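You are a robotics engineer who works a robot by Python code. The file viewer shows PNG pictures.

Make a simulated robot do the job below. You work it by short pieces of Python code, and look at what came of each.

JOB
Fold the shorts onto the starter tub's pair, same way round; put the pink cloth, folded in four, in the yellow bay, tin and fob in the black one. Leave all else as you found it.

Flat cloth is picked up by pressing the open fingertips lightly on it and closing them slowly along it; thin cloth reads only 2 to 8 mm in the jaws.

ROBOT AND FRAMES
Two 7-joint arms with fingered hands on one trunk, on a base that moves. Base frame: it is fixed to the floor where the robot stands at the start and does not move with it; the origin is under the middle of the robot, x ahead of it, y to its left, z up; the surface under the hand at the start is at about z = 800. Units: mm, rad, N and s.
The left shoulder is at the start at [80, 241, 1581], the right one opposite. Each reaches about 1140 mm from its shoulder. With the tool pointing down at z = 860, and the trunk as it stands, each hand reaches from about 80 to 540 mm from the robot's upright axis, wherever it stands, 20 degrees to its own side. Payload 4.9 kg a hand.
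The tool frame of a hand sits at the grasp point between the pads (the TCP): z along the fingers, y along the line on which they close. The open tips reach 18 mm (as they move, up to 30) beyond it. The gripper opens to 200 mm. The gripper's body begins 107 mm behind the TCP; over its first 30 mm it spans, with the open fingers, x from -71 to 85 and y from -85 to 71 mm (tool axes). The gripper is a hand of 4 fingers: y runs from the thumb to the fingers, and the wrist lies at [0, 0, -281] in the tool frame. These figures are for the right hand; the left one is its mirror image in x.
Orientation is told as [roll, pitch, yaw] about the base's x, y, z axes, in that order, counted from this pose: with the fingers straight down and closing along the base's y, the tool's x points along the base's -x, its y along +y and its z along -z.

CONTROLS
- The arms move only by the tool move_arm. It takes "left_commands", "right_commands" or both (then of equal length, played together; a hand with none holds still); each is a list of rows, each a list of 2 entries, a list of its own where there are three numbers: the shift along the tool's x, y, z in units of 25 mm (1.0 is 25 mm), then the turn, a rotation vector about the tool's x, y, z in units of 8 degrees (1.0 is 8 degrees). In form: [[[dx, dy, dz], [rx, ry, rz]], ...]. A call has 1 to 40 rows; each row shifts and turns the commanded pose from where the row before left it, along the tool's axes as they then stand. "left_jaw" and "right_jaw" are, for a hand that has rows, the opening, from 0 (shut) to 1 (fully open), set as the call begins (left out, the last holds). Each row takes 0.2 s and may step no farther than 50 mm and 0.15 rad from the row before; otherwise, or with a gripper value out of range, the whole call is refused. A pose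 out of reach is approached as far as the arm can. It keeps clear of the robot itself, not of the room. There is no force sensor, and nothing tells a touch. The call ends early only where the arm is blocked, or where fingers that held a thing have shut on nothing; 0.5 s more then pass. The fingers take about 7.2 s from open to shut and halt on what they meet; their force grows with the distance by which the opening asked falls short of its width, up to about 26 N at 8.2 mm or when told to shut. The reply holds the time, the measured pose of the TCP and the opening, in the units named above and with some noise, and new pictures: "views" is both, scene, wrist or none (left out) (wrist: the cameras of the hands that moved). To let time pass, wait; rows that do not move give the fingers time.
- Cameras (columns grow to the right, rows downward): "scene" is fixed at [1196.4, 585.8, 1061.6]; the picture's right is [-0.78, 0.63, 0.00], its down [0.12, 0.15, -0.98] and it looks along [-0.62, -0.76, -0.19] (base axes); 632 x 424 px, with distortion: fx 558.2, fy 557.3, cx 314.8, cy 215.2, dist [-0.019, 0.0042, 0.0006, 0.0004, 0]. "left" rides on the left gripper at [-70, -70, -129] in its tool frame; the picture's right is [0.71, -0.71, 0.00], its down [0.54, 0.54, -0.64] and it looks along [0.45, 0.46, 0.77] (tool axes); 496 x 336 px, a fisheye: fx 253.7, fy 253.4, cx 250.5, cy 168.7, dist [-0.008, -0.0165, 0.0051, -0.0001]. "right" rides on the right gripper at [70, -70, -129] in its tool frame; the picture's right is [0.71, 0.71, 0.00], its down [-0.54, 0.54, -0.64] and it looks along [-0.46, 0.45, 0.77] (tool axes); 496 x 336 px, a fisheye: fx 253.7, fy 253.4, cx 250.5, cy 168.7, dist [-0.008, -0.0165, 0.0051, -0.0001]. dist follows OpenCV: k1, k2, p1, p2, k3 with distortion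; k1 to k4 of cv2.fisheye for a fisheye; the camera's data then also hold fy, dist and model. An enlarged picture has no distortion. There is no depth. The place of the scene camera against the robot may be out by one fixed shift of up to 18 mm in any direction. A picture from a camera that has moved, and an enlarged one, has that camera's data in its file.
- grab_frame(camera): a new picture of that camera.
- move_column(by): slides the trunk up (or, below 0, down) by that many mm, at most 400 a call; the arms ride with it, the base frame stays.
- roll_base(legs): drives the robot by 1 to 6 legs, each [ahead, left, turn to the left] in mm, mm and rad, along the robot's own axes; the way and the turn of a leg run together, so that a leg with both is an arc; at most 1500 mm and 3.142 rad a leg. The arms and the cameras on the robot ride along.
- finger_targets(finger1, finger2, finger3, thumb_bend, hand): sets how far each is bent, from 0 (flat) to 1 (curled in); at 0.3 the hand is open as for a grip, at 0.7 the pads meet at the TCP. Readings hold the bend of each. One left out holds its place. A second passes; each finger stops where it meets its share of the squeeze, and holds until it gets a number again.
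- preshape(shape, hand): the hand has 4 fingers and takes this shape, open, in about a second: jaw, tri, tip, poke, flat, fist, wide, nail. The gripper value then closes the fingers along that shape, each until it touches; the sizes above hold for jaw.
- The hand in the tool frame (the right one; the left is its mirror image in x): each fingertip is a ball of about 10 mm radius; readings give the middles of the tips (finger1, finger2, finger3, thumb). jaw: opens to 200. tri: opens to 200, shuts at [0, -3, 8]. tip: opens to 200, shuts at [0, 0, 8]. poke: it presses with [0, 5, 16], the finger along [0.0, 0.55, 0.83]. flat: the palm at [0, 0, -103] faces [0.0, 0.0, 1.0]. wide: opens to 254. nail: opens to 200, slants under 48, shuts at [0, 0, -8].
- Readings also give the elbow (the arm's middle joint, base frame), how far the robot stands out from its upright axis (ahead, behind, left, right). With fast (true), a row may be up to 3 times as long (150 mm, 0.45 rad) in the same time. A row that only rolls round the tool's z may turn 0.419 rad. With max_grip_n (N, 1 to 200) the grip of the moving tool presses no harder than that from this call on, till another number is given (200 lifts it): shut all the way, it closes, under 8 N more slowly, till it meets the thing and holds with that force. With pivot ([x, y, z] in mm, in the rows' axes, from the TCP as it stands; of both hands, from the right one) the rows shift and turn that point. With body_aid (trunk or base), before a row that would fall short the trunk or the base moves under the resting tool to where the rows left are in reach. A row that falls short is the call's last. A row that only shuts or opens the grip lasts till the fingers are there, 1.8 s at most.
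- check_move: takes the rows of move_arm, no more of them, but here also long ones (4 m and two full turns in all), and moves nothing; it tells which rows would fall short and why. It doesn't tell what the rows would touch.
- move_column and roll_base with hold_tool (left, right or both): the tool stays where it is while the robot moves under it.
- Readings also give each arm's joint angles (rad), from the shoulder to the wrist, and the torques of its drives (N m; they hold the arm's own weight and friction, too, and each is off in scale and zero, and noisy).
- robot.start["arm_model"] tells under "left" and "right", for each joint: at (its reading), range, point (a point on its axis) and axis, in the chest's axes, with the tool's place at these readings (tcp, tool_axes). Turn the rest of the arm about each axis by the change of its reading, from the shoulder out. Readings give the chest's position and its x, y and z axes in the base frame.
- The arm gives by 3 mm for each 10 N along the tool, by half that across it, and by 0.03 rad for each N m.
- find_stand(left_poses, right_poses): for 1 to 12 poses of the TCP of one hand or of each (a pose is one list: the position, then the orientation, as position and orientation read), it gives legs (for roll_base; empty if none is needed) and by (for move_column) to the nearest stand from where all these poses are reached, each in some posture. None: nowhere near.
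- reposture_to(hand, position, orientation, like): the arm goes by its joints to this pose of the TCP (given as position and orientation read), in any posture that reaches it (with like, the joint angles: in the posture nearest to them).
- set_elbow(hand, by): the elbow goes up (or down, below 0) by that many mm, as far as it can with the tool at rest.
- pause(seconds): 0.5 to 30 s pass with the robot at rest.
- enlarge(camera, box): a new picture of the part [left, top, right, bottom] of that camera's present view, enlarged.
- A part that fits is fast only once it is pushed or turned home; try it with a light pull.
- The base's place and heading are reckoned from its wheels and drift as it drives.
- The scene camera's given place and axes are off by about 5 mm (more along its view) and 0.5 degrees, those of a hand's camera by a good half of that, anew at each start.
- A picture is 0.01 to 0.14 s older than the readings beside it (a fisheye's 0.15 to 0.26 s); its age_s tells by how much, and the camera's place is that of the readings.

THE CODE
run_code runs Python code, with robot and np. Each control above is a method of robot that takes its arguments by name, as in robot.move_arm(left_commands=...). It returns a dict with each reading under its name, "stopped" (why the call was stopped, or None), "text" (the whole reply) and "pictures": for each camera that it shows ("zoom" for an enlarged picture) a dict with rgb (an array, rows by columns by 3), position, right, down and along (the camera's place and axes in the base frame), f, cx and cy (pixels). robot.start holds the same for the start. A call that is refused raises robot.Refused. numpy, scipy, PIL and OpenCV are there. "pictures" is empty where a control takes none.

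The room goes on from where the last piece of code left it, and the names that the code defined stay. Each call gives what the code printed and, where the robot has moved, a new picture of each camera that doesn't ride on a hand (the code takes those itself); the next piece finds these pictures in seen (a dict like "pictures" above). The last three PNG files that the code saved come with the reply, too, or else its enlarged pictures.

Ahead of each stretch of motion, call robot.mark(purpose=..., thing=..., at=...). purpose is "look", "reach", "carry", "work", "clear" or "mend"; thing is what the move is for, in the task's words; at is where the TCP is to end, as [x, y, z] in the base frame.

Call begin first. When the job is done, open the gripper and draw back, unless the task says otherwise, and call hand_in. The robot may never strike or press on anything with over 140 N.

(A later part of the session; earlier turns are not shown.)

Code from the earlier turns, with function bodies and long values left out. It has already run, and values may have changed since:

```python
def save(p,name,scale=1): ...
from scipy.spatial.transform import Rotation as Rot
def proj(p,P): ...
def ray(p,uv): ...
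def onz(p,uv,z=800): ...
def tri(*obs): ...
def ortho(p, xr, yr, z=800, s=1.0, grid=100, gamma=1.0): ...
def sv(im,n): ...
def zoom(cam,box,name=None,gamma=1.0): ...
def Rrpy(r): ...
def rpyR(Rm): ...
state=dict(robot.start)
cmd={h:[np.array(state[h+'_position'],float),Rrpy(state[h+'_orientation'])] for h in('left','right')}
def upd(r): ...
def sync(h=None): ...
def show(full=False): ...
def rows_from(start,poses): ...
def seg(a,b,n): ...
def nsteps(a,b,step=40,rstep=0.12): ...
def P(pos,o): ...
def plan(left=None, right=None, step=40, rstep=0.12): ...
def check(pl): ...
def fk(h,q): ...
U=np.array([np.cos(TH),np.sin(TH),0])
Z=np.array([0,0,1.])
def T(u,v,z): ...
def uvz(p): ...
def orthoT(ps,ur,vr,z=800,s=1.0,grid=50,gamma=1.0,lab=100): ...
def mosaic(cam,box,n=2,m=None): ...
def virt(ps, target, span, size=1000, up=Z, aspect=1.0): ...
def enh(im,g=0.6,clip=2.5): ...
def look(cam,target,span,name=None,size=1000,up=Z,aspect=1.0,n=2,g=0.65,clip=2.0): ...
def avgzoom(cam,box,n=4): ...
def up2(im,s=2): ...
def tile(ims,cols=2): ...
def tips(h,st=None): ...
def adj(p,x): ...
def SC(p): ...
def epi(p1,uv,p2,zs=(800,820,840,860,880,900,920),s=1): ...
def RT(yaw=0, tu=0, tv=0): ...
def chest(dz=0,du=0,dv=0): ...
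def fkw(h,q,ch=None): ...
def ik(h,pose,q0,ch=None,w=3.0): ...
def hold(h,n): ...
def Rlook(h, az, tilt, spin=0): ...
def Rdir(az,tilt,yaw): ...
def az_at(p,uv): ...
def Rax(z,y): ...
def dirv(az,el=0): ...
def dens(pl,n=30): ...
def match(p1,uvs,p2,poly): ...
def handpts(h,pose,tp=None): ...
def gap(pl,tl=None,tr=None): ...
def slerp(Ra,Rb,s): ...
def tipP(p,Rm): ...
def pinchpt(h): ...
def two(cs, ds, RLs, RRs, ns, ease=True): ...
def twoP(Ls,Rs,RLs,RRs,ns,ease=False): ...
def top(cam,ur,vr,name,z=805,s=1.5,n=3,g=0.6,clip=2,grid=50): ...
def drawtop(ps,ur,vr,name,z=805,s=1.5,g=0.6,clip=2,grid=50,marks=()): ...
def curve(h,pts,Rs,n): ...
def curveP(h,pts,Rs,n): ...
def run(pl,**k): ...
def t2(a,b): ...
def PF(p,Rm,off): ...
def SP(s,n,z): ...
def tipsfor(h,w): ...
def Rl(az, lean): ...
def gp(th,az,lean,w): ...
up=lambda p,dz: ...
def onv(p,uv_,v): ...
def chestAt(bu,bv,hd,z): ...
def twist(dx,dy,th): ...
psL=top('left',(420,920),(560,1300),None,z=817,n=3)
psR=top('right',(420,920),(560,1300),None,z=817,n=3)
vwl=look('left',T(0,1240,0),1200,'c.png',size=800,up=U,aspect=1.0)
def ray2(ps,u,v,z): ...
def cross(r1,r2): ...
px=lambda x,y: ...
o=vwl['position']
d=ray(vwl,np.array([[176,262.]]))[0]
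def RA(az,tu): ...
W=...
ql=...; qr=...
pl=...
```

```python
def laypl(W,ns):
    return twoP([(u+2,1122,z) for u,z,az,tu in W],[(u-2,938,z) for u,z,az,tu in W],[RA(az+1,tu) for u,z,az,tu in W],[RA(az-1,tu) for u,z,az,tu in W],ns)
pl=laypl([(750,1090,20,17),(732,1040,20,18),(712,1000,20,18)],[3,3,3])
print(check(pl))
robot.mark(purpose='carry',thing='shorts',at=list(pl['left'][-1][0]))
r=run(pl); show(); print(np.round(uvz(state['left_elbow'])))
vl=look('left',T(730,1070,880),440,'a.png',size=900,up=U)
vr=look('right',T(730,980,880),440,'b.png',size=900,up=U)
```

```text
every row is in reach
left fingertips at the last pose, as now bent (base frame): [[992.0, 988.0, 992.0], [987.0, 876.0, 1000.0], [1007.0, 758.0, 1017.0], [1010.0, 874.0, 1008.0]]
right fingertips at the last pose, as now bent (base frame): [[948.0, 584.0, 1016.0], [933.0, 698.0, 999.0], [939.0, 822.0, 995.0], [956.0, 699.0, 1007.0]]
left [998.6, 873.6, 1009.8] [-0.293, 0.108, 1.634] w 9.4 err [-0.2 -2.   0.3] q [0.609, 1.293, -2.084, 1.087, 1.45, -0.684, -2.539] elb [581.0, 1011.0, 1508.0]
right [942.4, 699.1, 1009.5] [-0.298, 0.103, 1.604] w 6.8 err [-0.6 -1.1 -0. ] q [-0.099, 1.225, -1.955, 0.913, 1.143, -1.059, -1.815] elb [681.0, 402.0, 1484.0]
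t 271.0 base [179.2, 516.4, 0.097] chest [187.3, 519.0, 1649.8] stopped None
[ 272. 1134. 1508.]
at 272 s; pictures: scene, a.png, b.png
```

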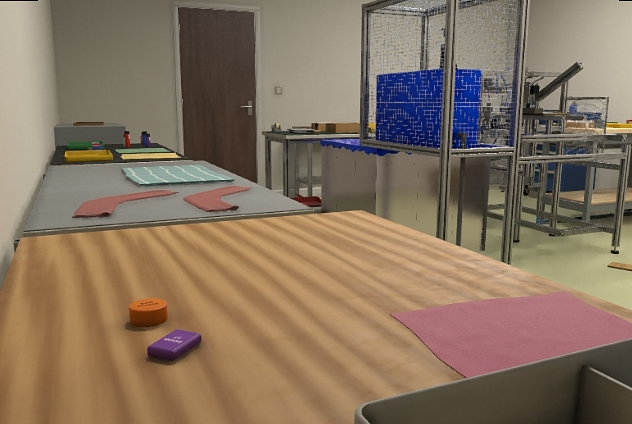

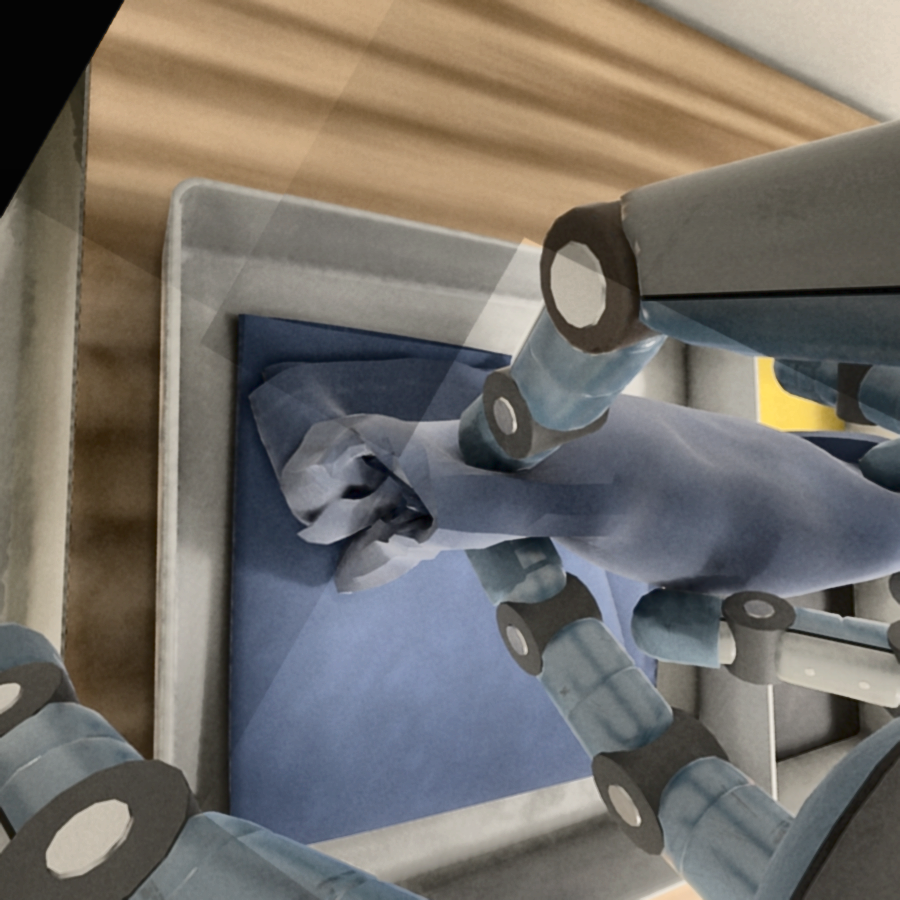

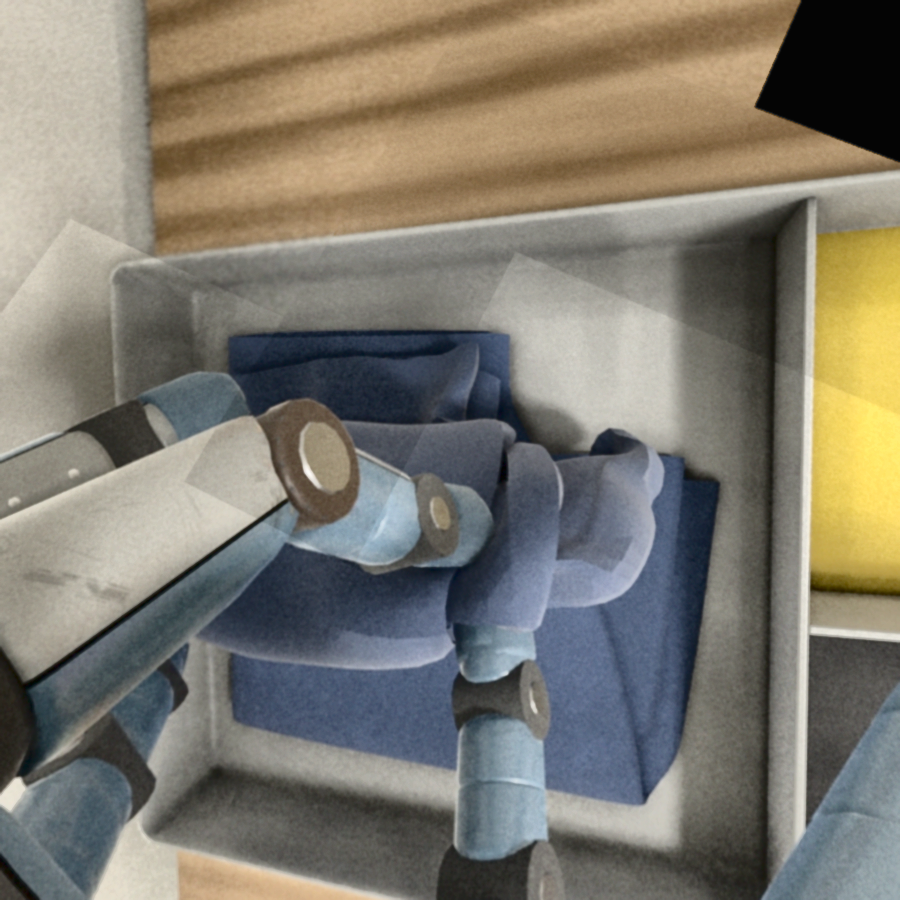

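```python
pl=laypl([(665,962,20,17),(612,918,20,15),(572,886,20,13)],[3,4,4])
print(check(pl))
robot.mark(purpose='carry',thing='shorts',at=list(pl['left'][-1][0]))
r=run(pl); show(True); print(np.round(uvz(state['left_elbow'])),state['left_bend'],state['right_bend'])
vl=look('left',T(660,1070,840),440,'a.png',size=900,up=U)
vr=look('right',T(660,980,840),440,'b.png',size=900,up=U)
```

```text
every row is in reach
left fingertips at the last pose, as now bent (base frame): [[857.0, 1028.0, 882.0], [853.0, 915.0, 887.0], [874.0, 797.0, 900.0], [877.0, 914.0, 892.0]]
right fingertips at the last pose, as now bent (base frame): [[815.0, 623.0, 899.0], [799.0, 737.0, 886.0], [805.0, 862.0, 885.0], [822.0, 739.0, 892.0]]
left [864.4, 913.1, 896.4] [-0.209, 0.082, 1.642] w 9.4 err [-0.9 -1.8  0.7] q [0.773, 1.175, -2.227, 1.197, 1.262, -0.625, -2.443] elb [519.0, 1050.1, 1455.0]
   tips [[-116.6, 0.4, 5.4], [-4.0, 13.1, 7.1], [116.1, 0.2, 6.7], [0.1, -11.3, 6.2]] tq [1.06, 33.0, 8.42, -0.78, 0.14, 0.98, 0.0]
right [808.9, 738.6, 896.9] [-0.215, 0.072, 1.606] w 6.8 err [-0.6 -0.9  1.2] q [-0.216, 1.066, -1.99, 0.88, 1.114, -0.981, -1.665] elb [634.0, 437.0, 1420.0]
   tips [[114.3, 0.1, 5.9], [0.0, 12.4, 7.8], [-127.0, 0.4, 1.8], [0.2, -11.7, 7.3]] tq [-1.01, 33.22, 8.14, -0.14, -0.5, -0.18, -0.01]
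t 274.4 base [179.2, 516.4, 0.097] chest [185.5, 519.7, 1650.7] stopped None
[ 201. 1154. 1455.] [0.26, 0.69, 0.26, 0.68] [0.27, 0.7, 0.18, 0.68]
at 275 s; pictures: scene, a.png, b.png
```

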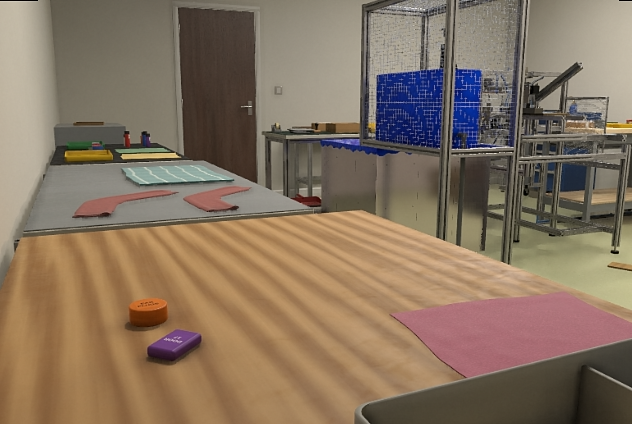

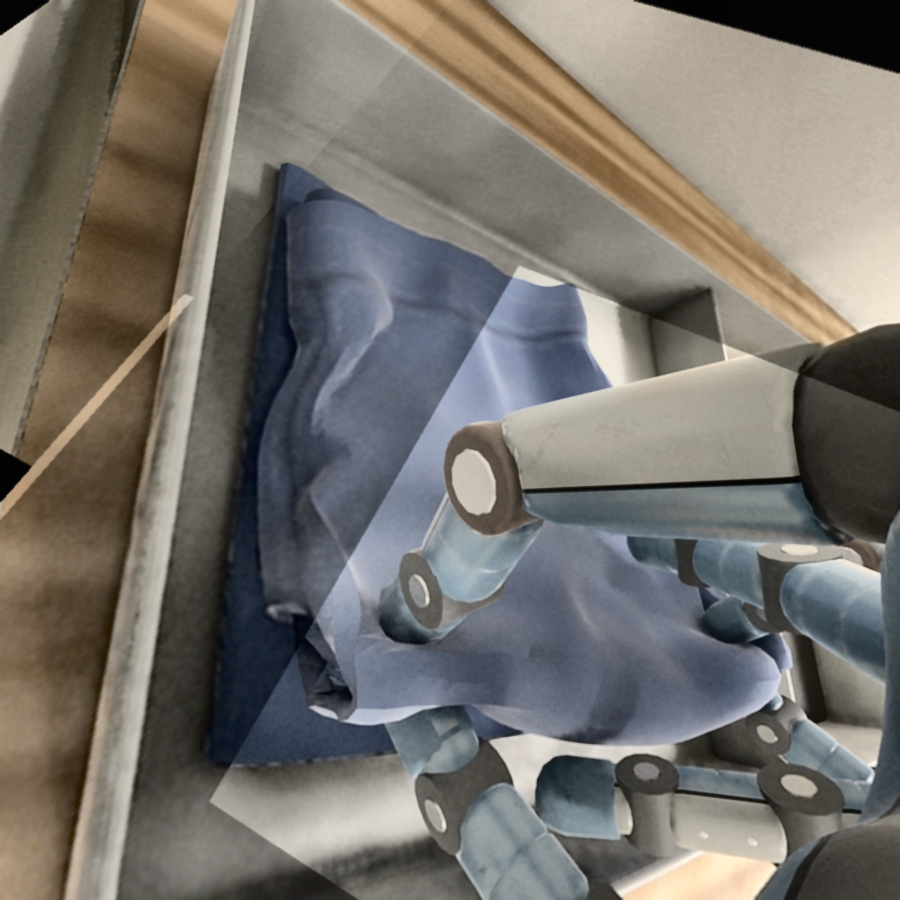

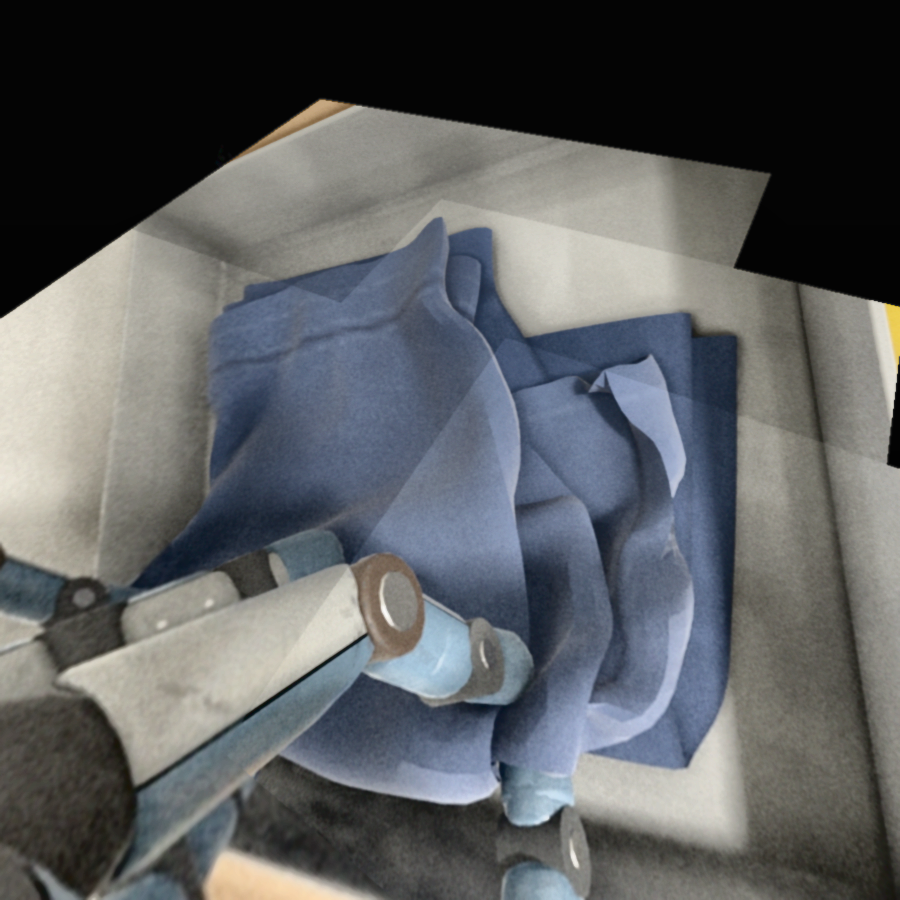

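```python
robot.mark(purpose='clear',thing='shorts',at=list(cmd['left'][0]))
r=robot.finger_targets(hand='left',finger2=0.56,thumb_bend=0.62); upd(r)
r=robot.finger_targets(hand='right',finger2=0.56,thumb_bend=0.62); upd(r); show(True)
print([np.round(uvz(p)) for p in tips('left')]); print([np.round(uvz(p)) for p in tips('right')])
vl=look('left',T(600,1070,840),400,'a.png',size=900,up=U)
vr=look('right',T(600,980,840),400,'b.png',size=900,up=U)
```

```text
left [864.7, 913.0, 896.9] [-0.209, 0.082, 1.642] w 104.8 err [-0.6 -1.9  1.2] q [0.773, 1.176, -2.227, 1.199, 1.262, -0.627, -2.442] elb [519.0, 1050.1, 1455.0]
   tips [[-116.6, 0.4, 5.4], [0.1, 44.4, 8.0], [116.1, 0.2, 6.7], [0.1, -29.8, 7.6]] tq [0.52, 32.45, 9.31, 0.14, 0.22, 0.95, 0.0]
right [809.1, 738.3, 896.3] [-0.215, 0.072, 1.606] w 103.7 err [-0.4 -1.2  0.6] q [-0.216, 1.066, -1.99, 0.88, 1.114, -0.979, -1.665] elb [634.0, 437.0, 1420.0]
   tips [[114.3, 0.1, 5.9], [-0.4, 33.2, 6.8], [-128.7, 0.5, -0.7], [-0.1, -29.3, 8.6]] tq [0.15, 33.39, 8.04, 0.26, -0.66, -0.13, 0.06]
t 277.6 base [179.2, 516.4, 0.097] chest [185.8, 519.5, 1650.6] stopped None
[array([ 532., 1229.,  882.]), array([ 533., 1104.,  880.]), array([ 614., 1012.,  900.]), array([ 601., 1131.,  896.])]
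[array([605., 828., 899.]), array([538., 926., 883.]), array([ 527., 1058.,  888.]), array([597., 946., 894.])]
at 278 s; pictures: scene, a.png, b.png
```

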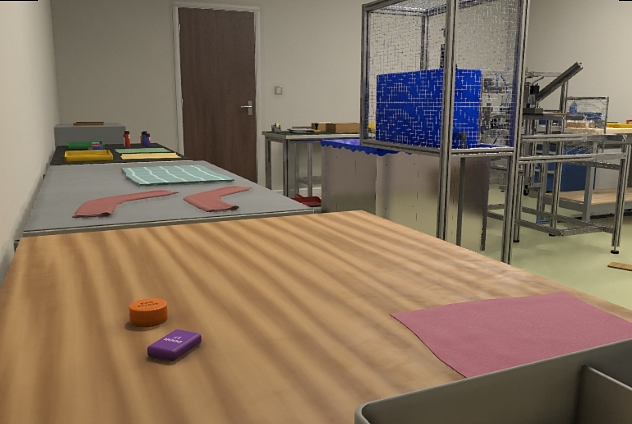

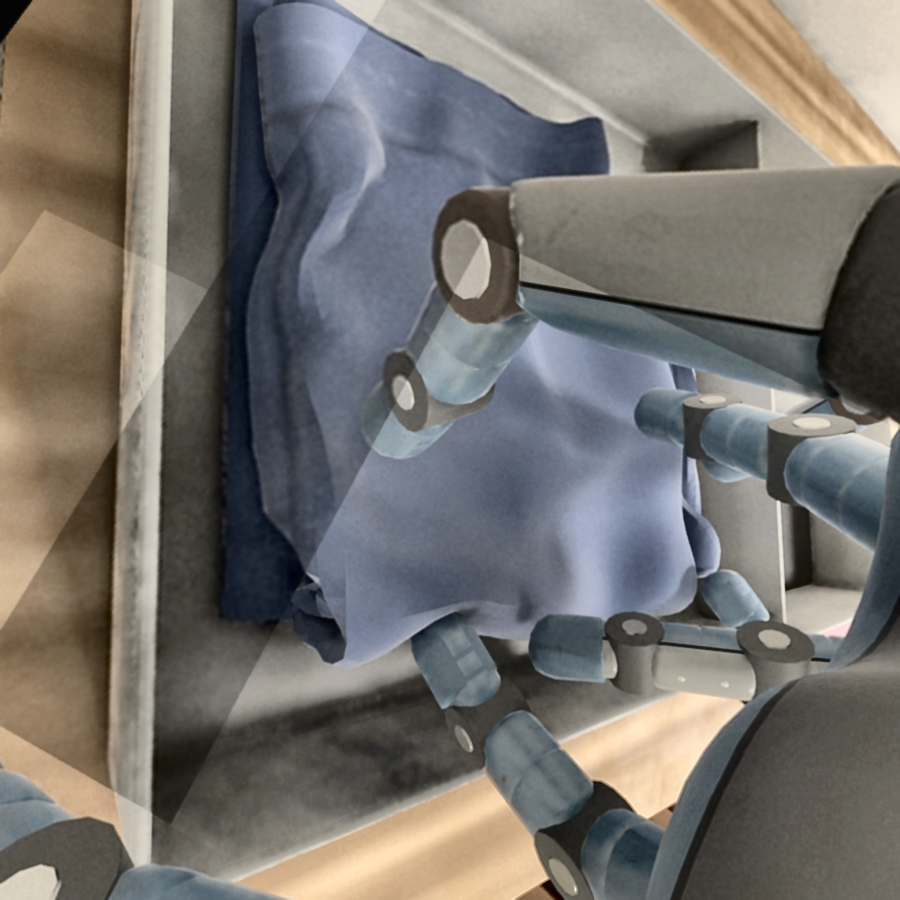

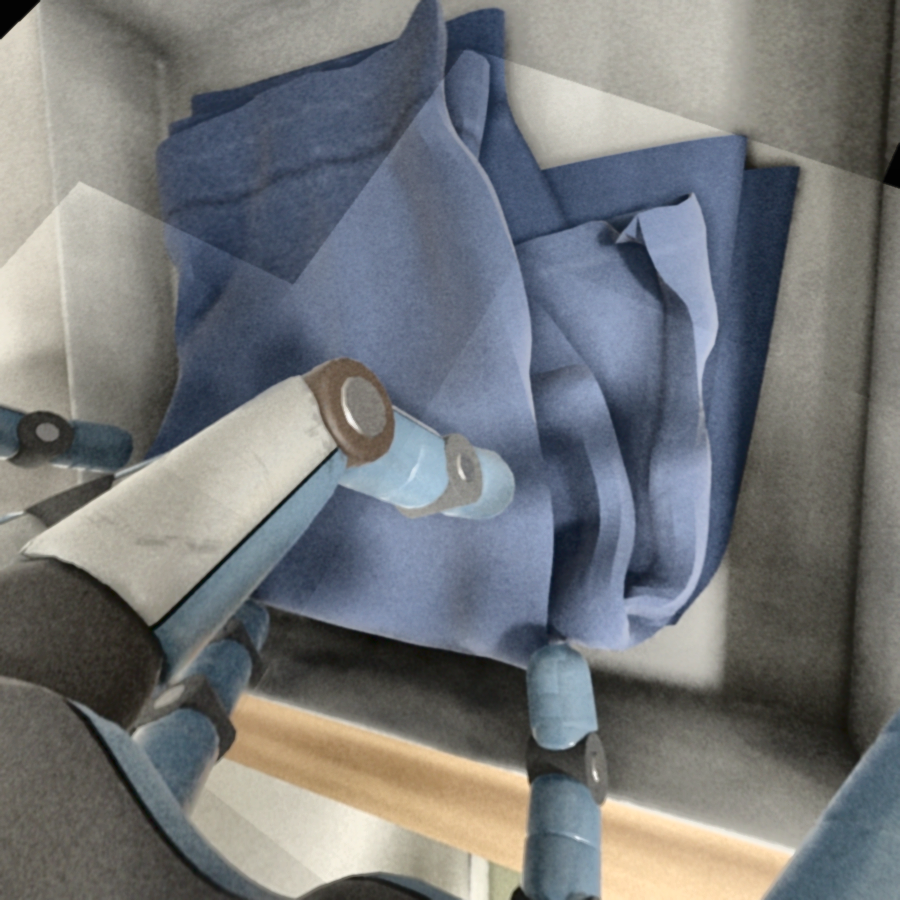

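```python
L=curveP('left',[(560,1112,918),(590,1075,985),(640,1020,1040)],[RA(21,12),RA(21,8),RA(20,4)],9)
Rr_=curveP('right',[(560,925,918),(590,850,985),(640,740,1040)],[RA(19,12),RA(14,8),RA(8,4)],9)
pl={'left':L,'right':Rr_}; print(check(pl)[:40],gap(pl))
ql=state['left_joint angles']
for p in L[2::3]: ql,e,eL=ik('left',p,ql); print(np.round(eL))
```

```text
every row is in reach
left fingertips at [17, 18, 22, 30, 38, 41, 41, 42, 46]
[ 193. 1173. 1473.]
[ 226. 1171. 1512.]
[ 282. 1141. 1537.]
at 278 s; pictures: scene
```

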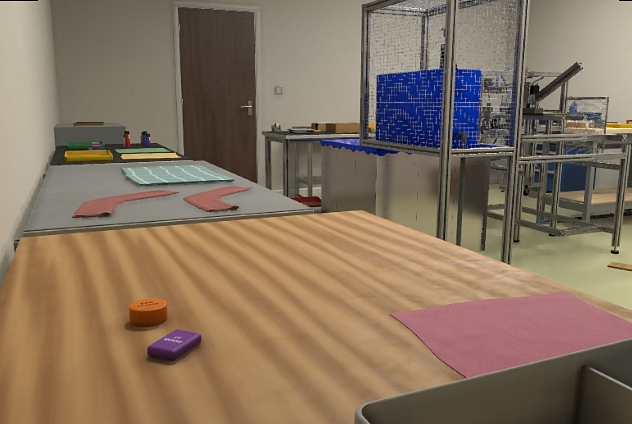

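```python
L=curveP('left',[(564,1112,920),(600,1078,985),(660,1015,1040)],[RA(21,6),RA(21,0),RA(20,0)],9)
Rr_=curveP('right',[(564,925,920),(595,850,985),(640,740,1040)],[RA(19,9),RA(14,5),RA(8,2)],9)
pl={'left':L,'right':Rr_}; c=check(pl); print(c[:40],gap(pl))
ql=state['left_joint angles']; ev=[]
for p in L: ql,e,eL=ik('left',p,ql); ev.append(int(eL[1]))
print(ev)
if c.startswith('every') and max(ev)<1162:
    robot.mark(purpose='clear',thing='shorts',at=list(L[-1][0]))
    r=run(pl); show(); print(np.round(uvz(state['left_elbow'])))
    psL=top('left',(470,860),(810,1220),'a.png',z=830,s=2.3); psR=top('right',(470,860),(810,1220),'b.png',z=830,s=2.3)
    vr=look('right',T(660,1000,830),480,'c.png',size=1000,aspect=0.7)
```

```text
every row is in reach
left fingertips at [17, 18, 22, 32, 45, 49, 51, 55, 61]
[1156, 1158, 1158, 1157, 1153, 1144, 1137, 1126, 1112]
left [919.2, 785.0, 1048.7] [0.0, -0.005, 1.639] w 104.8 err [-0.5 -2.4  0.7] q [0.508, 1.37, -2.061, 1.241, 1.517, -1.047, -2.37] elb [612.0, 980.0, 1542.0]
right [821.5, 526.1, 1048.7] [-0.037, 0.005, 1.423] w 103.7 err [-1.1 -3.2  0.7] q [0.443, 1.312, -2.032, 1.6, 1.223, -1.138, -1.593] elb [696.0, 173.0, 1518.0]
t 280.5 base [178.5, 512.4, 0.094] chest [187.1, 516.9, 1650.0] stopped None
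[ 310. 1113. 1542.]
at 281 s; pictures: scene, a.png, b.png, c.png
```

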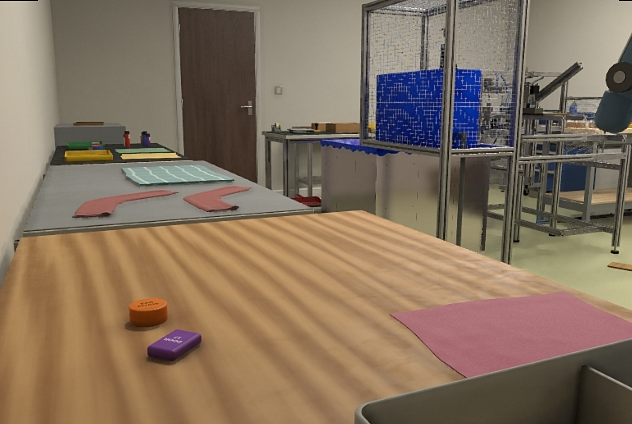

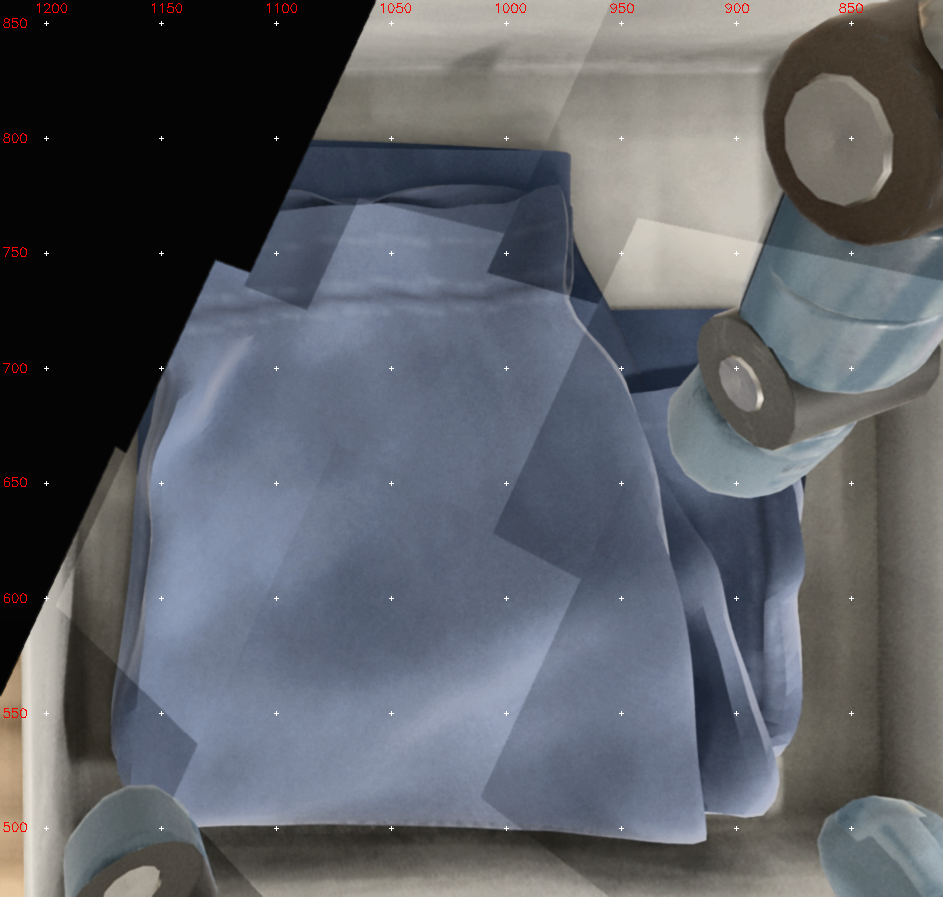

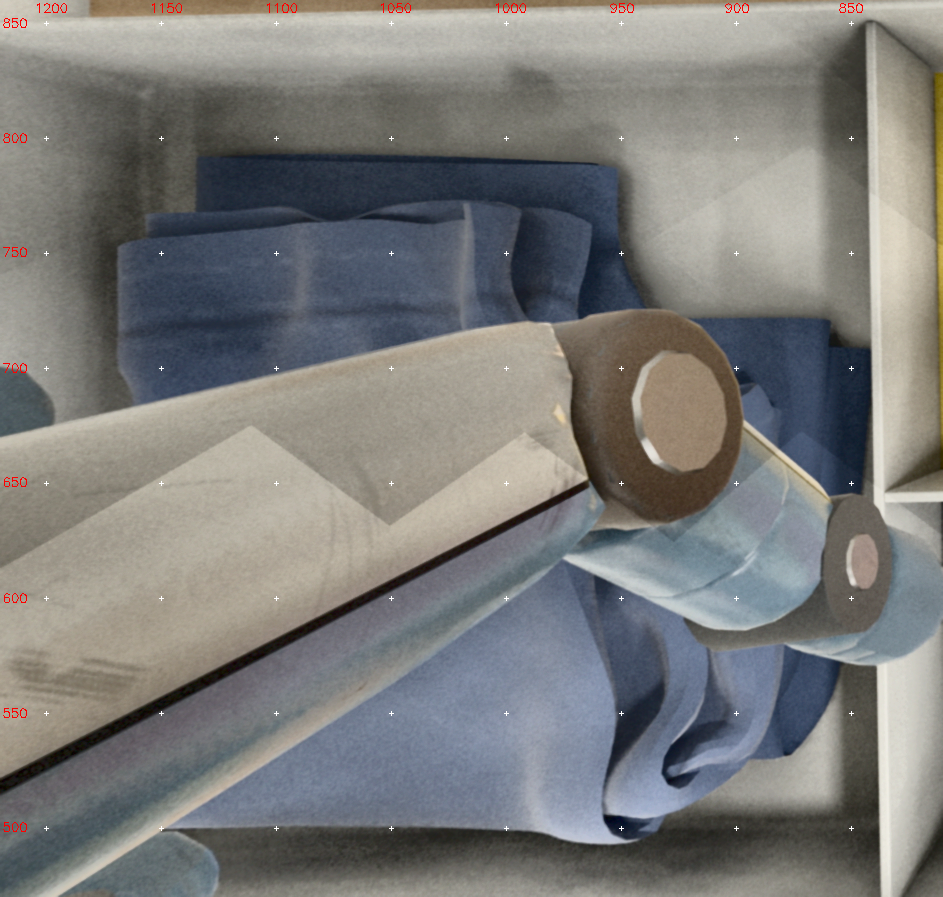

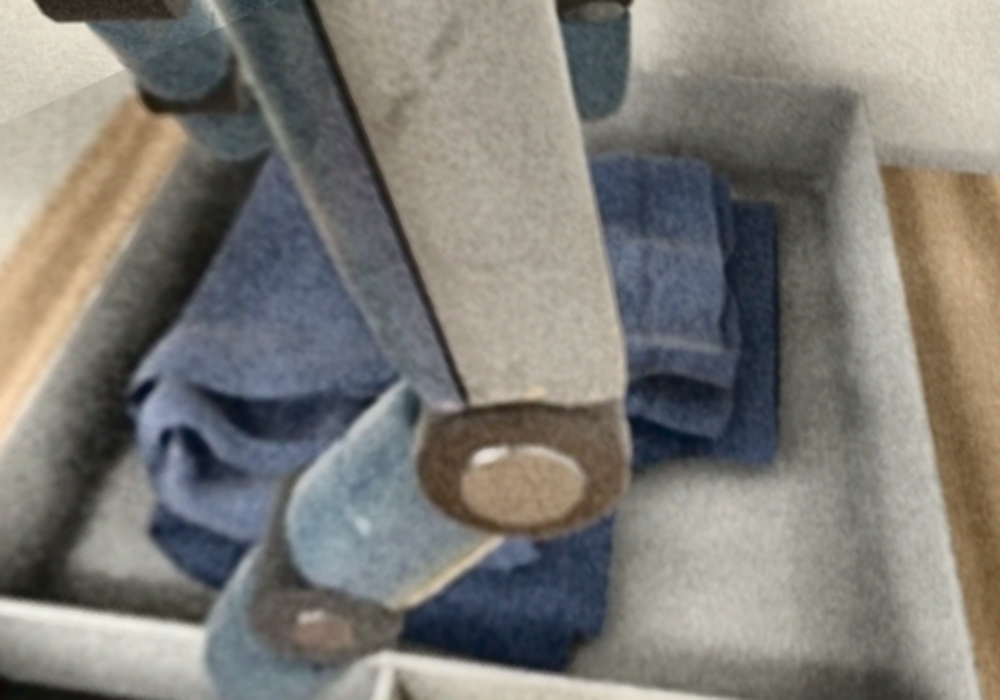

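```python
print(r['text'])
print(state['stands out'])
```

```text
t: 280.5
left_position: [919.2, 785.0, 1048.7]
left_orientation: [0.0, -0.005, 1.639]
left_grip_width: 104.8
left_shape: fingers
left_bend: [0.26, 0.56, 0.26, 0.62]
left_fingertips: [[-116.6, 0.4, 5.4], [0.1, 44.4, 8.0], [116.1, 0.2, 6.7], [0.1, -29.8, 7.6]]
left_joint angles: [0.508, 1.37, -2.061, 1.241, 1.517, -1.047, -2.37]
left_joint torques: [0.43, 35.21, 10.27, -1.06, 0.31, 0.35, -0.01]
left_elbow: [612.0, 980.0, 1542.0]
right_position: [821.5, 526.1, 1048.7]
right_orientation: [-0.037, 0.005, 1.423]
right_grip_width: 103.7
right_shape: fingers
right_bend: [0.27, 0.56, 0.16, 0.62]
right_fingertips: [[114.3, 0.1, 5.9], [-0.4, 45.8, 7.9], [-128.7, 0.5, -0.7], [-0.1, -29.3, 8.6]]
right_joint angles: [0.443, 1.312, -2.032, 1.6, 1.223, -1.138, -1.593]
right_joint torques: [-0.27, 29.31, 11.42, 2.85, -0.21, -0.11, 0.03]
right_elbow: [696.0, 173.0, 1518.0]
left joints allow a turn about the tool's z of: [0.524, -5.411]
right joints allow a turn about the tool's z of: [5.236, -1.396]
trunk travel left (down, up): [-668.0, 172.0]
robot x, y, heading: [178.5, 512.4, 0.094]
stands out: [860.0, 300.0, 510.0, 480.0]
chest position: [187.1, 516.9, 1650.0]
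chest axes: [[0.9953, 0.0968, -0.0057], [-0.0968, 0.9953, -0.0007], [0.0056, 0.0012, 1.0]]
[860.0, 300.0, 510.0, 480.0]
at 281 s; pictures: none, as the robot has not moved
```

```python
for dl in (-20,-15,15,20):
    print(dl,[gap({'left':[P(T(415,385,900),RT(-184+dl,0,0))],'right':[P(T(630,369,900),RT(-4+dl,0,0))]},tipsfor('left',w),tipsfor('right',w))[0] for w in (25,2)])
L=curve('left',[(560,800,1080),(460,560,1095),(405,410,1090)],[RT(-232,0,0),RT(-212,0,0),RT(-200,0,0)],20)
Rr_=curve('right',[(650,560,1080),(655,430,1095),(650,370,1090)],[RT(55,0,0),RT(10,0,0),RT(-20,0,0)],20)
pl={'left':L,'right':Rr_}; c=check(pl); print(c[:200],gap(pl,tipsfor('left',30),tipsfor('right',30)))
ql,qr=state['left_joint angles'],state['right_joint angles']
for p,p2 in list(zip(L,Rr_))[1::3]:
    ql,e,eL=ik('left',p,ql); qr,e2,eR=ik('right',p2,qr); print(np.round(eL),np.round(eR),ql,qr)
```

```text
-20 [33, 33]
-15 [25, 29]
15 [27, 31]
20 [39, 48]
every row is in reach
left fingertips at the last pose, as now bent (base frame): [[411.0, 345.0, 1084.0], [477.0, 240.0, 1081.0], [597.0, 208.0, 1083.0], [522.0, 301.0, 1082.0]]
right fingertips at t [35, 9, -13, -11, 14, 37, 59, 56, 39, 26, 21, 26, 35, 43, 25, 6, -9, -11, 4, 21]
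[ 311. 1118. 1547.] [ 621.  316. 1529.] [ 0.51  1.39 -2.07  1.4   1.45 -1.06 -2.11] [ 0.56  1.34 -2.06  1.68  1.23 -1.13 -1.41]
[ 322. 1109. 1552.] [ 612.  239. 1550.] [ 0.48  1.4  -2.07  1.63  1.34 -1.09 -1.68] [ 0.73  1.39 -2.1   1.81  1.23 -1.11 -1.13]
[ 351. 1074. 1545.] [ 593.  173. 1571.] [ 0.38  1.38 -2.06  1.79  1.25 -1.15 -1.26] [ 0.89  1.44 -2.14  1.9   1.23 -1.08 -0.86]
[ 389. 1009. 1528.] [ 570.  123. 1588.] [ 0.2   1.34 -2.03  1.87  1.19 -1.22 -0.85] [ 1.01  1.48 -2.17  1.95  1.23 -1.06 -0.58]
[ 418.  931. 1513.] [ 548.   88. 1600.] [ 0.01  1.3  -1.99  1.86  1.18 -1.27 -0.53] [ 1.1   1.51 -2.19  1.97  1.23 -1.03 -0.32]
[ 430.  863. 1503.] [ 533.   68. 1605.] [-0.15  1.27 -1.95  1.8   1.18 -1.29 -0.33] [ 1.15  1.52 -2.21  1.98  1.23 -1.01 -0.13]
[ 432.  805. 1495.] [ 521.   54. 1607.] [-0.28  1.25 -1.92  1.73  1.19 -1.3  -0.18] [ 1.19  1.53 -2.23  1.99  1.22 -1.    0.08]
at 281 s; pictures: scene
```

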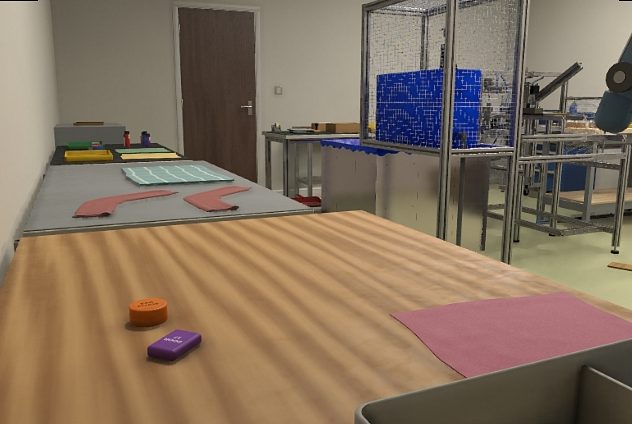

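```python
L=curve('left',[(580,880,1075),(470,640,1095),(400,440,1090)],[RT(-222,0,0),RT(-190,0,0),RT(-168,0,0)],20)
Rr_=curve('right',[(655,520,1080),(660,400,1092),(655,350,1090)],[RT(65,0,0),RT(33,0,0),RT(12,0,0)],14); Rr_+= [Rr_[-1]]*6
pl={'left':L,'right':Rr_}; c=check(pl); g_=gap(pl,tipsfor('left',30),tipsfor('right',30)); print(c[:40],g_)
if c.startswith('every') and min(g_)>20:
    robot.mark(purpose='reach',thing='pink cloth',at=list(L[-1][0]))
    r=run(pl,lj=0.13,rj=0.13); show(True); print(state['left_shape'],state['right_shape'])
    psL=top('left',(340,720),(290,680),'a.png',z=803,s=2.4); psR=top('right',(340,720),(290,680),'b.png',z=803,s=2.4)
```

```text
every row is in reach
left fingertips at [49, 59, 86, 119, 152, 179, 202, 221, 236, 236, 218, 200, 183, 167, 146, 129, 115, 104, 98, 95]
Traceback (most recent call last):
  File "code108", line 6, in <module>
    r=run(pl,lj=0.13,rj=0.13); show(True); print(state['left_shape'],state['right_shape'])
  File "code73", line 5, in run
    r=_run(pl,**k)
  File "code5", line 53, in run
    r=upd(robot.move_arm(**kw,**k))
          ~~~~~~~~~~~~~~^^^^^^^^^^
Refused: row 1 steps farther than a row can; nothing moved
at 281 s; pictures: scene
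```

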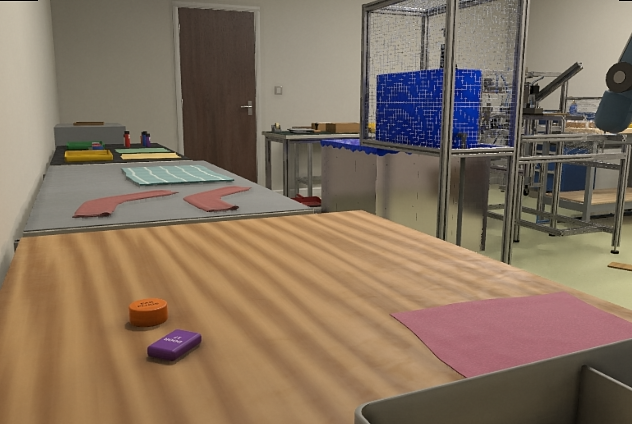

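```python
def maxstep(pl):
    m=[0,0]
    for h in pl:
        q=[tuple(cmd[h])]+list(pl[h])
        for a_,b_ in zip(q,q[1:]): m=[max(m[0],np.linalg.norm(a_[0]-b_[0])),max(m[1],Rot.from_matrix(a_[1].T@b_[1]).magnitude())]
    return round(m[0],1),round(m[1],3)
Rr_=curve('right',[(652,575,1075),(658,435,1090),(655,350,1090)],[RT(68,0,0),RT(36,0,0),RT(12,0,0)],16); Rr_+= [Rr_[-1]]*4
pl={'left':L,'right':Rr_}; c=check(pl); g_=gap(pl,tipsfor('left',30),tipsfor('right',30)); print(c[:20],g_,maxstep(pl))
if c.startswith('every') and min(g_)>20:
    robot.mark(purpose='reach',thing='pink cloth',at=list(L[-1][0]))
    r=run(pl,lj=0.13,rj=0.13); show(True); print(state['left_shape'],state['right_shape'])
    psL=top('left',(340,720),(290,680),'a.png',z=803,s=2.4); psR=top('right',(340,720),(290,680),'b.png',z=803,s=2.4)
```

```text
every row is in reac [47, 38, 37, 48, 65, 86, 107, 128, 148, 168, 173, 162, 152, 142, 134, 129, 115, 104, 98, 95] (np.float64(41.9), 0.105)
left [507.5, 305.2, 1089.8] [-0.005, 0.0, 3.067] w 25.5 err [-0.5 -4.  -0.2] q [-0.162, 1.117, -1.838, 1.812, 1.059, -1.449, 0.326] elb [628.0, 697.0, 1444.0]
   tips [[-146.3, -0.2, -13.1], [0.1, 23.0, 8.5], [146.2, -0.7, -12.9], [-0.4, -22.8, 7.9]] tq [0.85, 25.8, 10.94, 5.11, 0.39, 0.35, -0.04]
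right [726.7, 148.2, 1089.7] [0.005, -0.002, -0.073] w 26.5 err [-0.5 -2.6 -0.3] q [1.344, 1.374, -2.1, 1.997, 1.145, -1.185, -0.613] elb [453.0, -118.0, 1542.0]
   tips [[146.2, 0.0, -12.7], [0.7, 22.1, 7.4], [-145.0, -0.3, -12.0], [-0.6, -23.1, 8.3]] tq [-0.86, 24.66, 10.25, 5.2, 0.03, 0.06, 0.02]
t 285.8 base [178.5, 512.5, 0.094] chest [184.2, 510.6, 1650.0] stopped None
tip tip
at 286 s; pictures: scene, a.png, b.png
```

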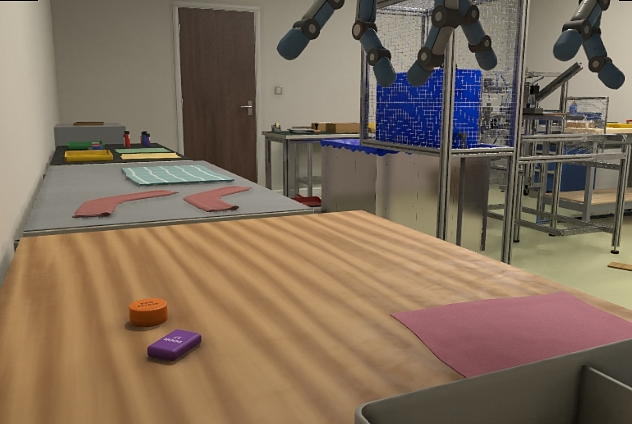

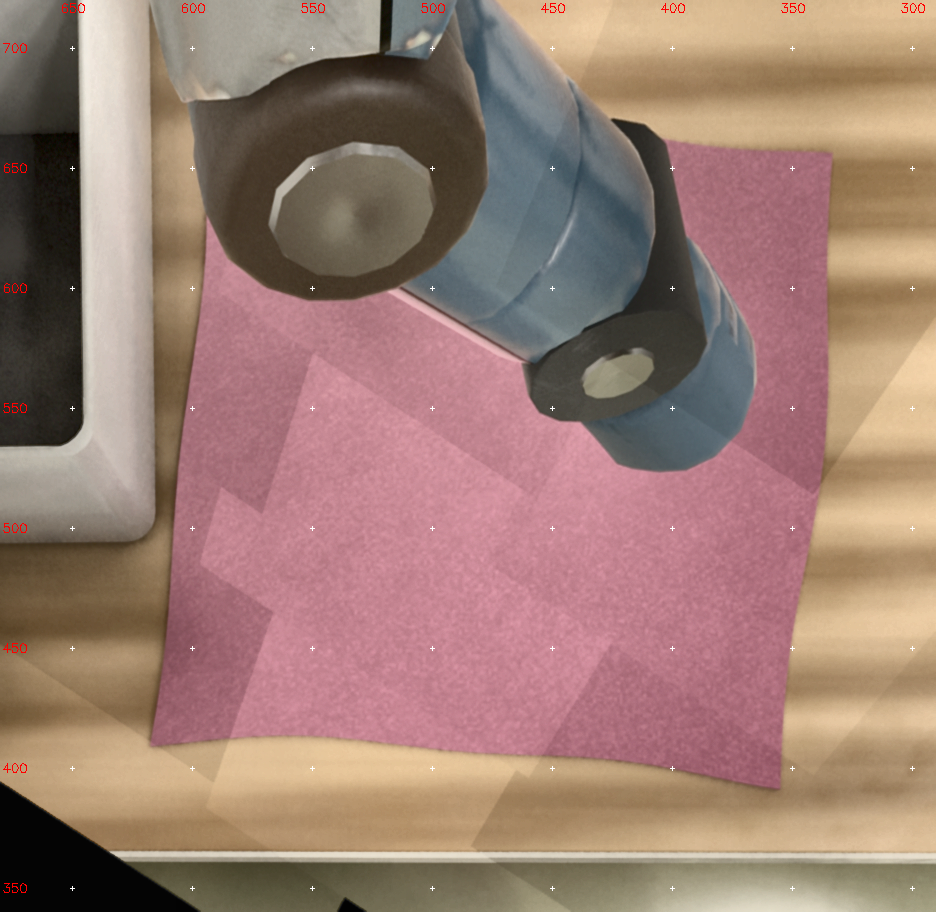

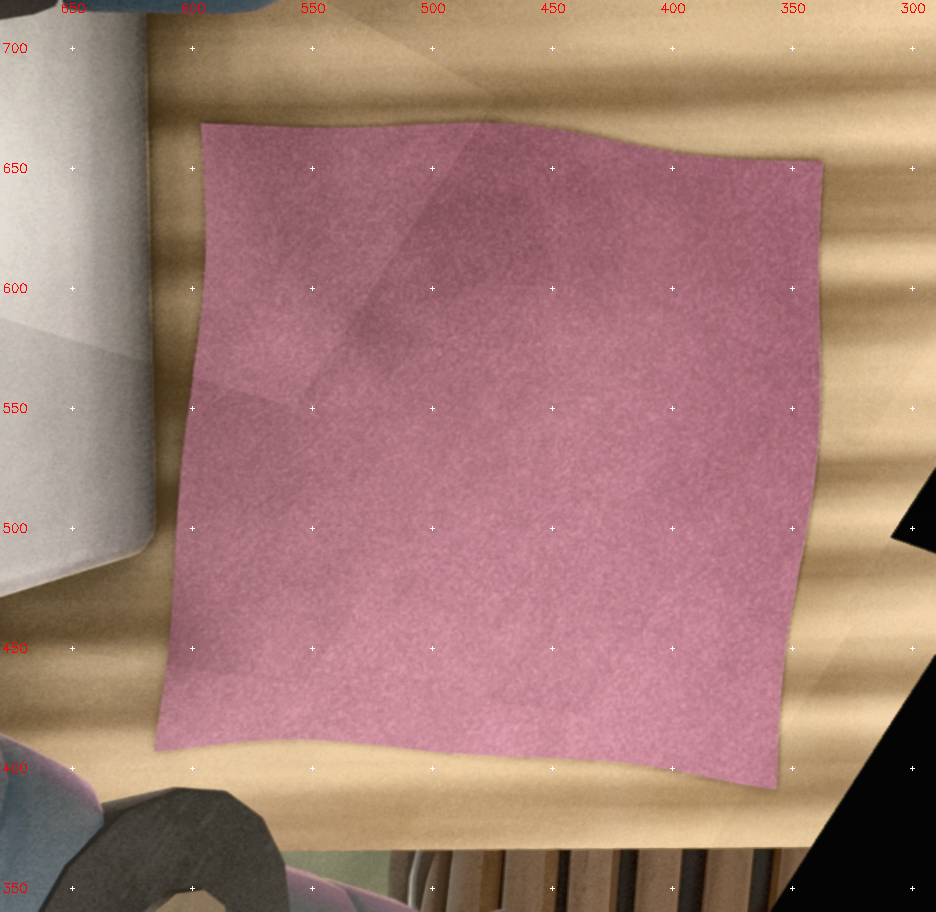

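```python
sync()
RLc,RRc=RT(-168,0,0),RT(12,0,0)
inL,inR=(418,396,812),(633,378,812)
# left hand: thumb is the inner (left) finger; right hand: finger2 is
GL=PF(inL,RLc,(0,-23,8)); GR=PF(inR,RRc,(0,23,8))
print(np.round(uvz(GL[0])),np.round(uvz(GR[0])))
robot.mark(purpose='reach',thing='pink cloth',at=list(GL[0]))
r=robot.move_column(by=-200); upd(r); sync()
pl=plan(left=[up(GL,22),up(GL,1)],right=[up(GR,22),up(GR,1)],step=[22,8]); print(check(pl)[:20],gap(pl))
r=run(pl); show(True)
vl=look('left',T(430,385,803),170,'a.png',size=700,up=U)
vr=look('right',T(620,370,803),170,'b.png',size=700,up=U)
vs=look('scene',T(530,380,815),380,'c.png',size=1000,aspect=0.45)
```

```text
[423. 374. 820.] [638. 356. 820.]
every row is in reac [77, 62, 50, 32, 32, 32, 32]
left [510.8, 238.5, 820.9] [0.002, -0.002, 3.067] w 25.5 err [-0.2 -0.4 -0.1] q [-0.342, 1.049, -1.808, 1.513, 1.045, -1.333, 0.241] elb [596.0, 630.0, 1220.0]
   tips [[-146.3, -0.2, -13.1], [0.1, 23.0, 8.5], [146.2, -0.7, -12.9], [-0.4, -22.8, 7.9]] tq [0.77, 28.3, 10.45, 4.46, 0.5, 0.27, 0.04]
right [712.6, 161.2, 820.2] [-0.002, 0.005, -0.08] w 26.5 err [ 0.4  0.2 -0.8] q [1.318, 1.276, -2.187, 1.911, 1.04, -1.138, -0.585] elb [457.0, -101.0, 1298.0]
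   tips [[146.2, 0.0, -12.7], [0.7, 22.1, 7.4], [-145.0, -0.3, -12.0], [-0.6, -23.1, 8.3]] tq [-0.69, 23.76, 11.2, 6.23, -0.14, -0.14, 0.1]
t 291.2 base [178.5, 512.5, 0.094] chest [183.2, 511.0, 1450.5] stopped None
at 291 s; pictures: scene, a.png, b.png, c.png
```

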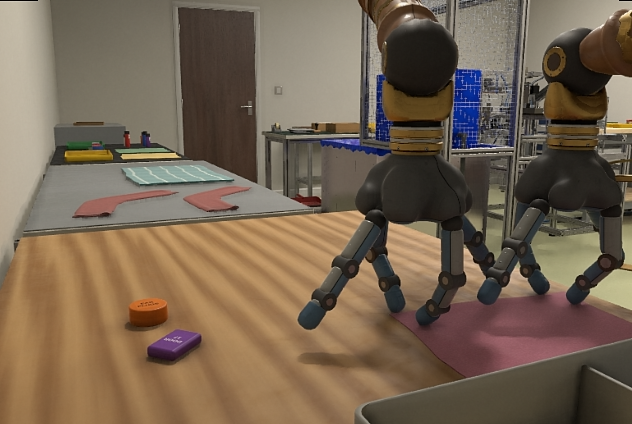

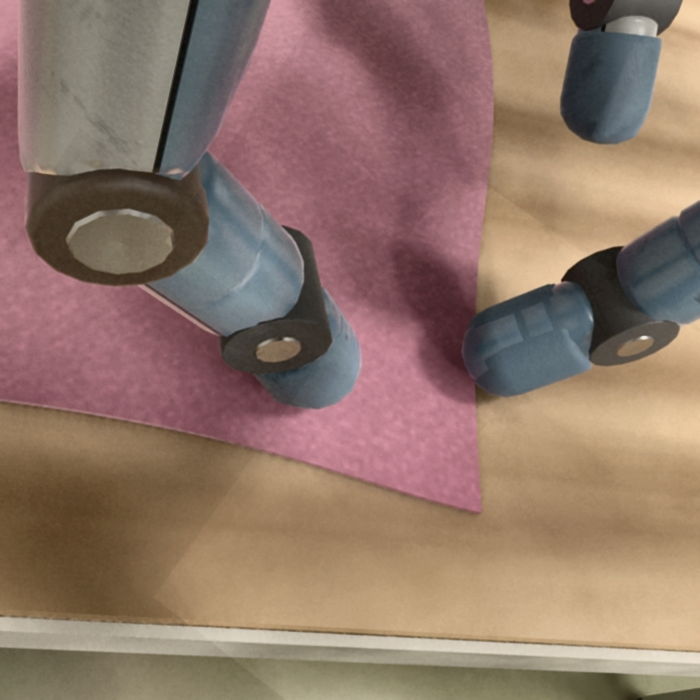

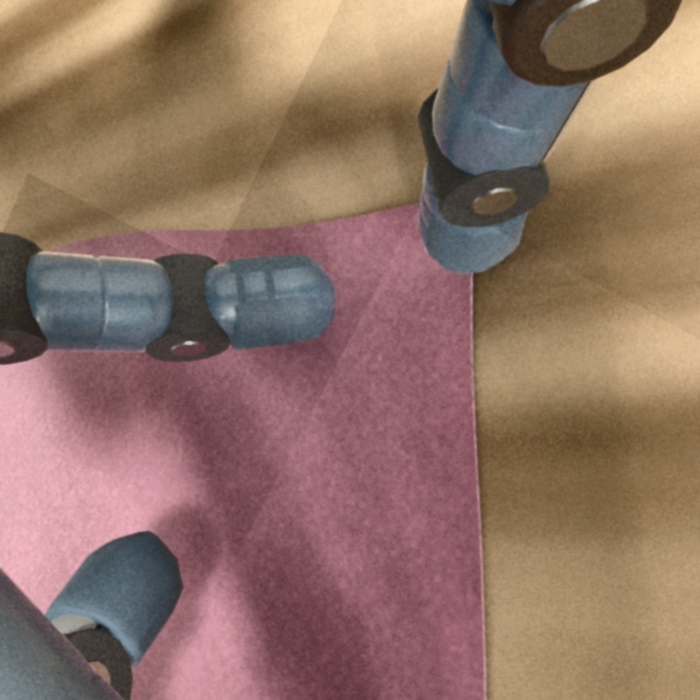

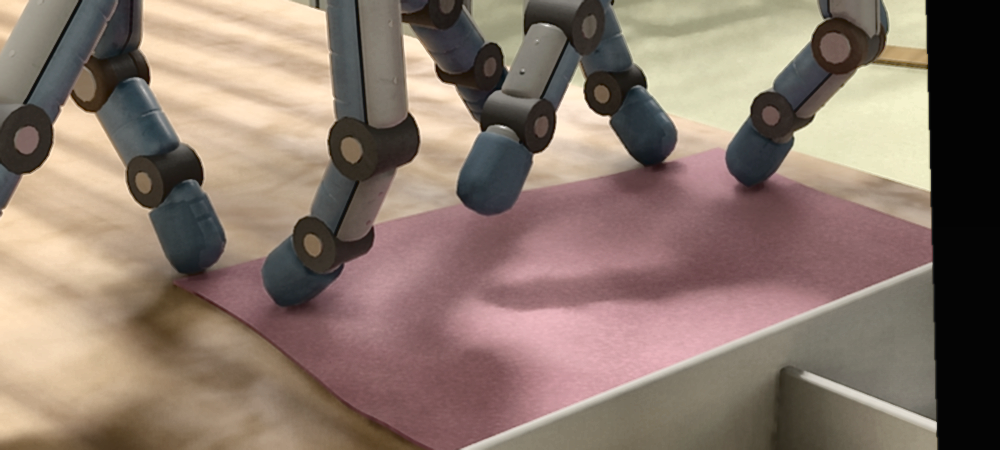

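```python
dn=lambda p,d:(p[0]-Z*d,p[1])
EL=dn(PF(inL,RLc,(0,-11,8)),1.3); ER=dn(PF(inR,RRc,(0,11,8)),1.0)
a_L,a_R=dn(GL,1.3),dn(GR,1.0)
pl={'left':[a_L]+seg(a_L,EL,4)+[EL]*2,'right':[a_R]+seg(a_R,ER,4)+[ER]*2}
r=run(pl,lj=0,rj=0); show(True)
vl=look('left',T(430,395,803),170,'a.png',size=700,up=U)
vr=look('right',T(620,380,803),170,'b.png',size=700,up=U)
vs=look('scene',T(530,380,815),380,'c.png',size=1000,aspect=0.45)
```

```text
left [511.2, 248.5, 822.3] [0.009, 0.0, 3.067] w 0.0 err [-0.8 -2.4  3.6] q [-0.311, 1.045, -1.819, 1.545, 1.031, -1.335, 0.244] elb [599.0, 642.0, 1218.0]
   tips [[-135.9, -0.6, -4.8], [1.9, 5.2, 10.5], [136.2, 0.4, -4.2], [0.3, -6.0, 9.0]] tq [1.68, 23.74, 7.08, 2.97, 0.6, -0.97, 0.01]
right [714.1, 173.3, 822.1] [0.0, 0.003, -0.082] w 0.0 err [1.  0.4 3.1] q [1.3, 1.267, -2.178, 1.916, 1.033, -1.15, -0.562] elb [463.0, -97.0, 1294.0]
   tips [[138.3, 0.1, -6.9], [1.7, 5.6, 10.9], [-135.9, 0.8, -5.3], [0.3, -7.4, 10.7]] tq [-0.64, 22.59, 8.41, 3.83, -0.29, 0.3, -0.07]
t 293.1 base [178.5, 512.5, 0.094] chest [181.7, 511.7, 1450.6] stopped None
at 293 s; pictures: scene, a.png, b.png, c.png
```

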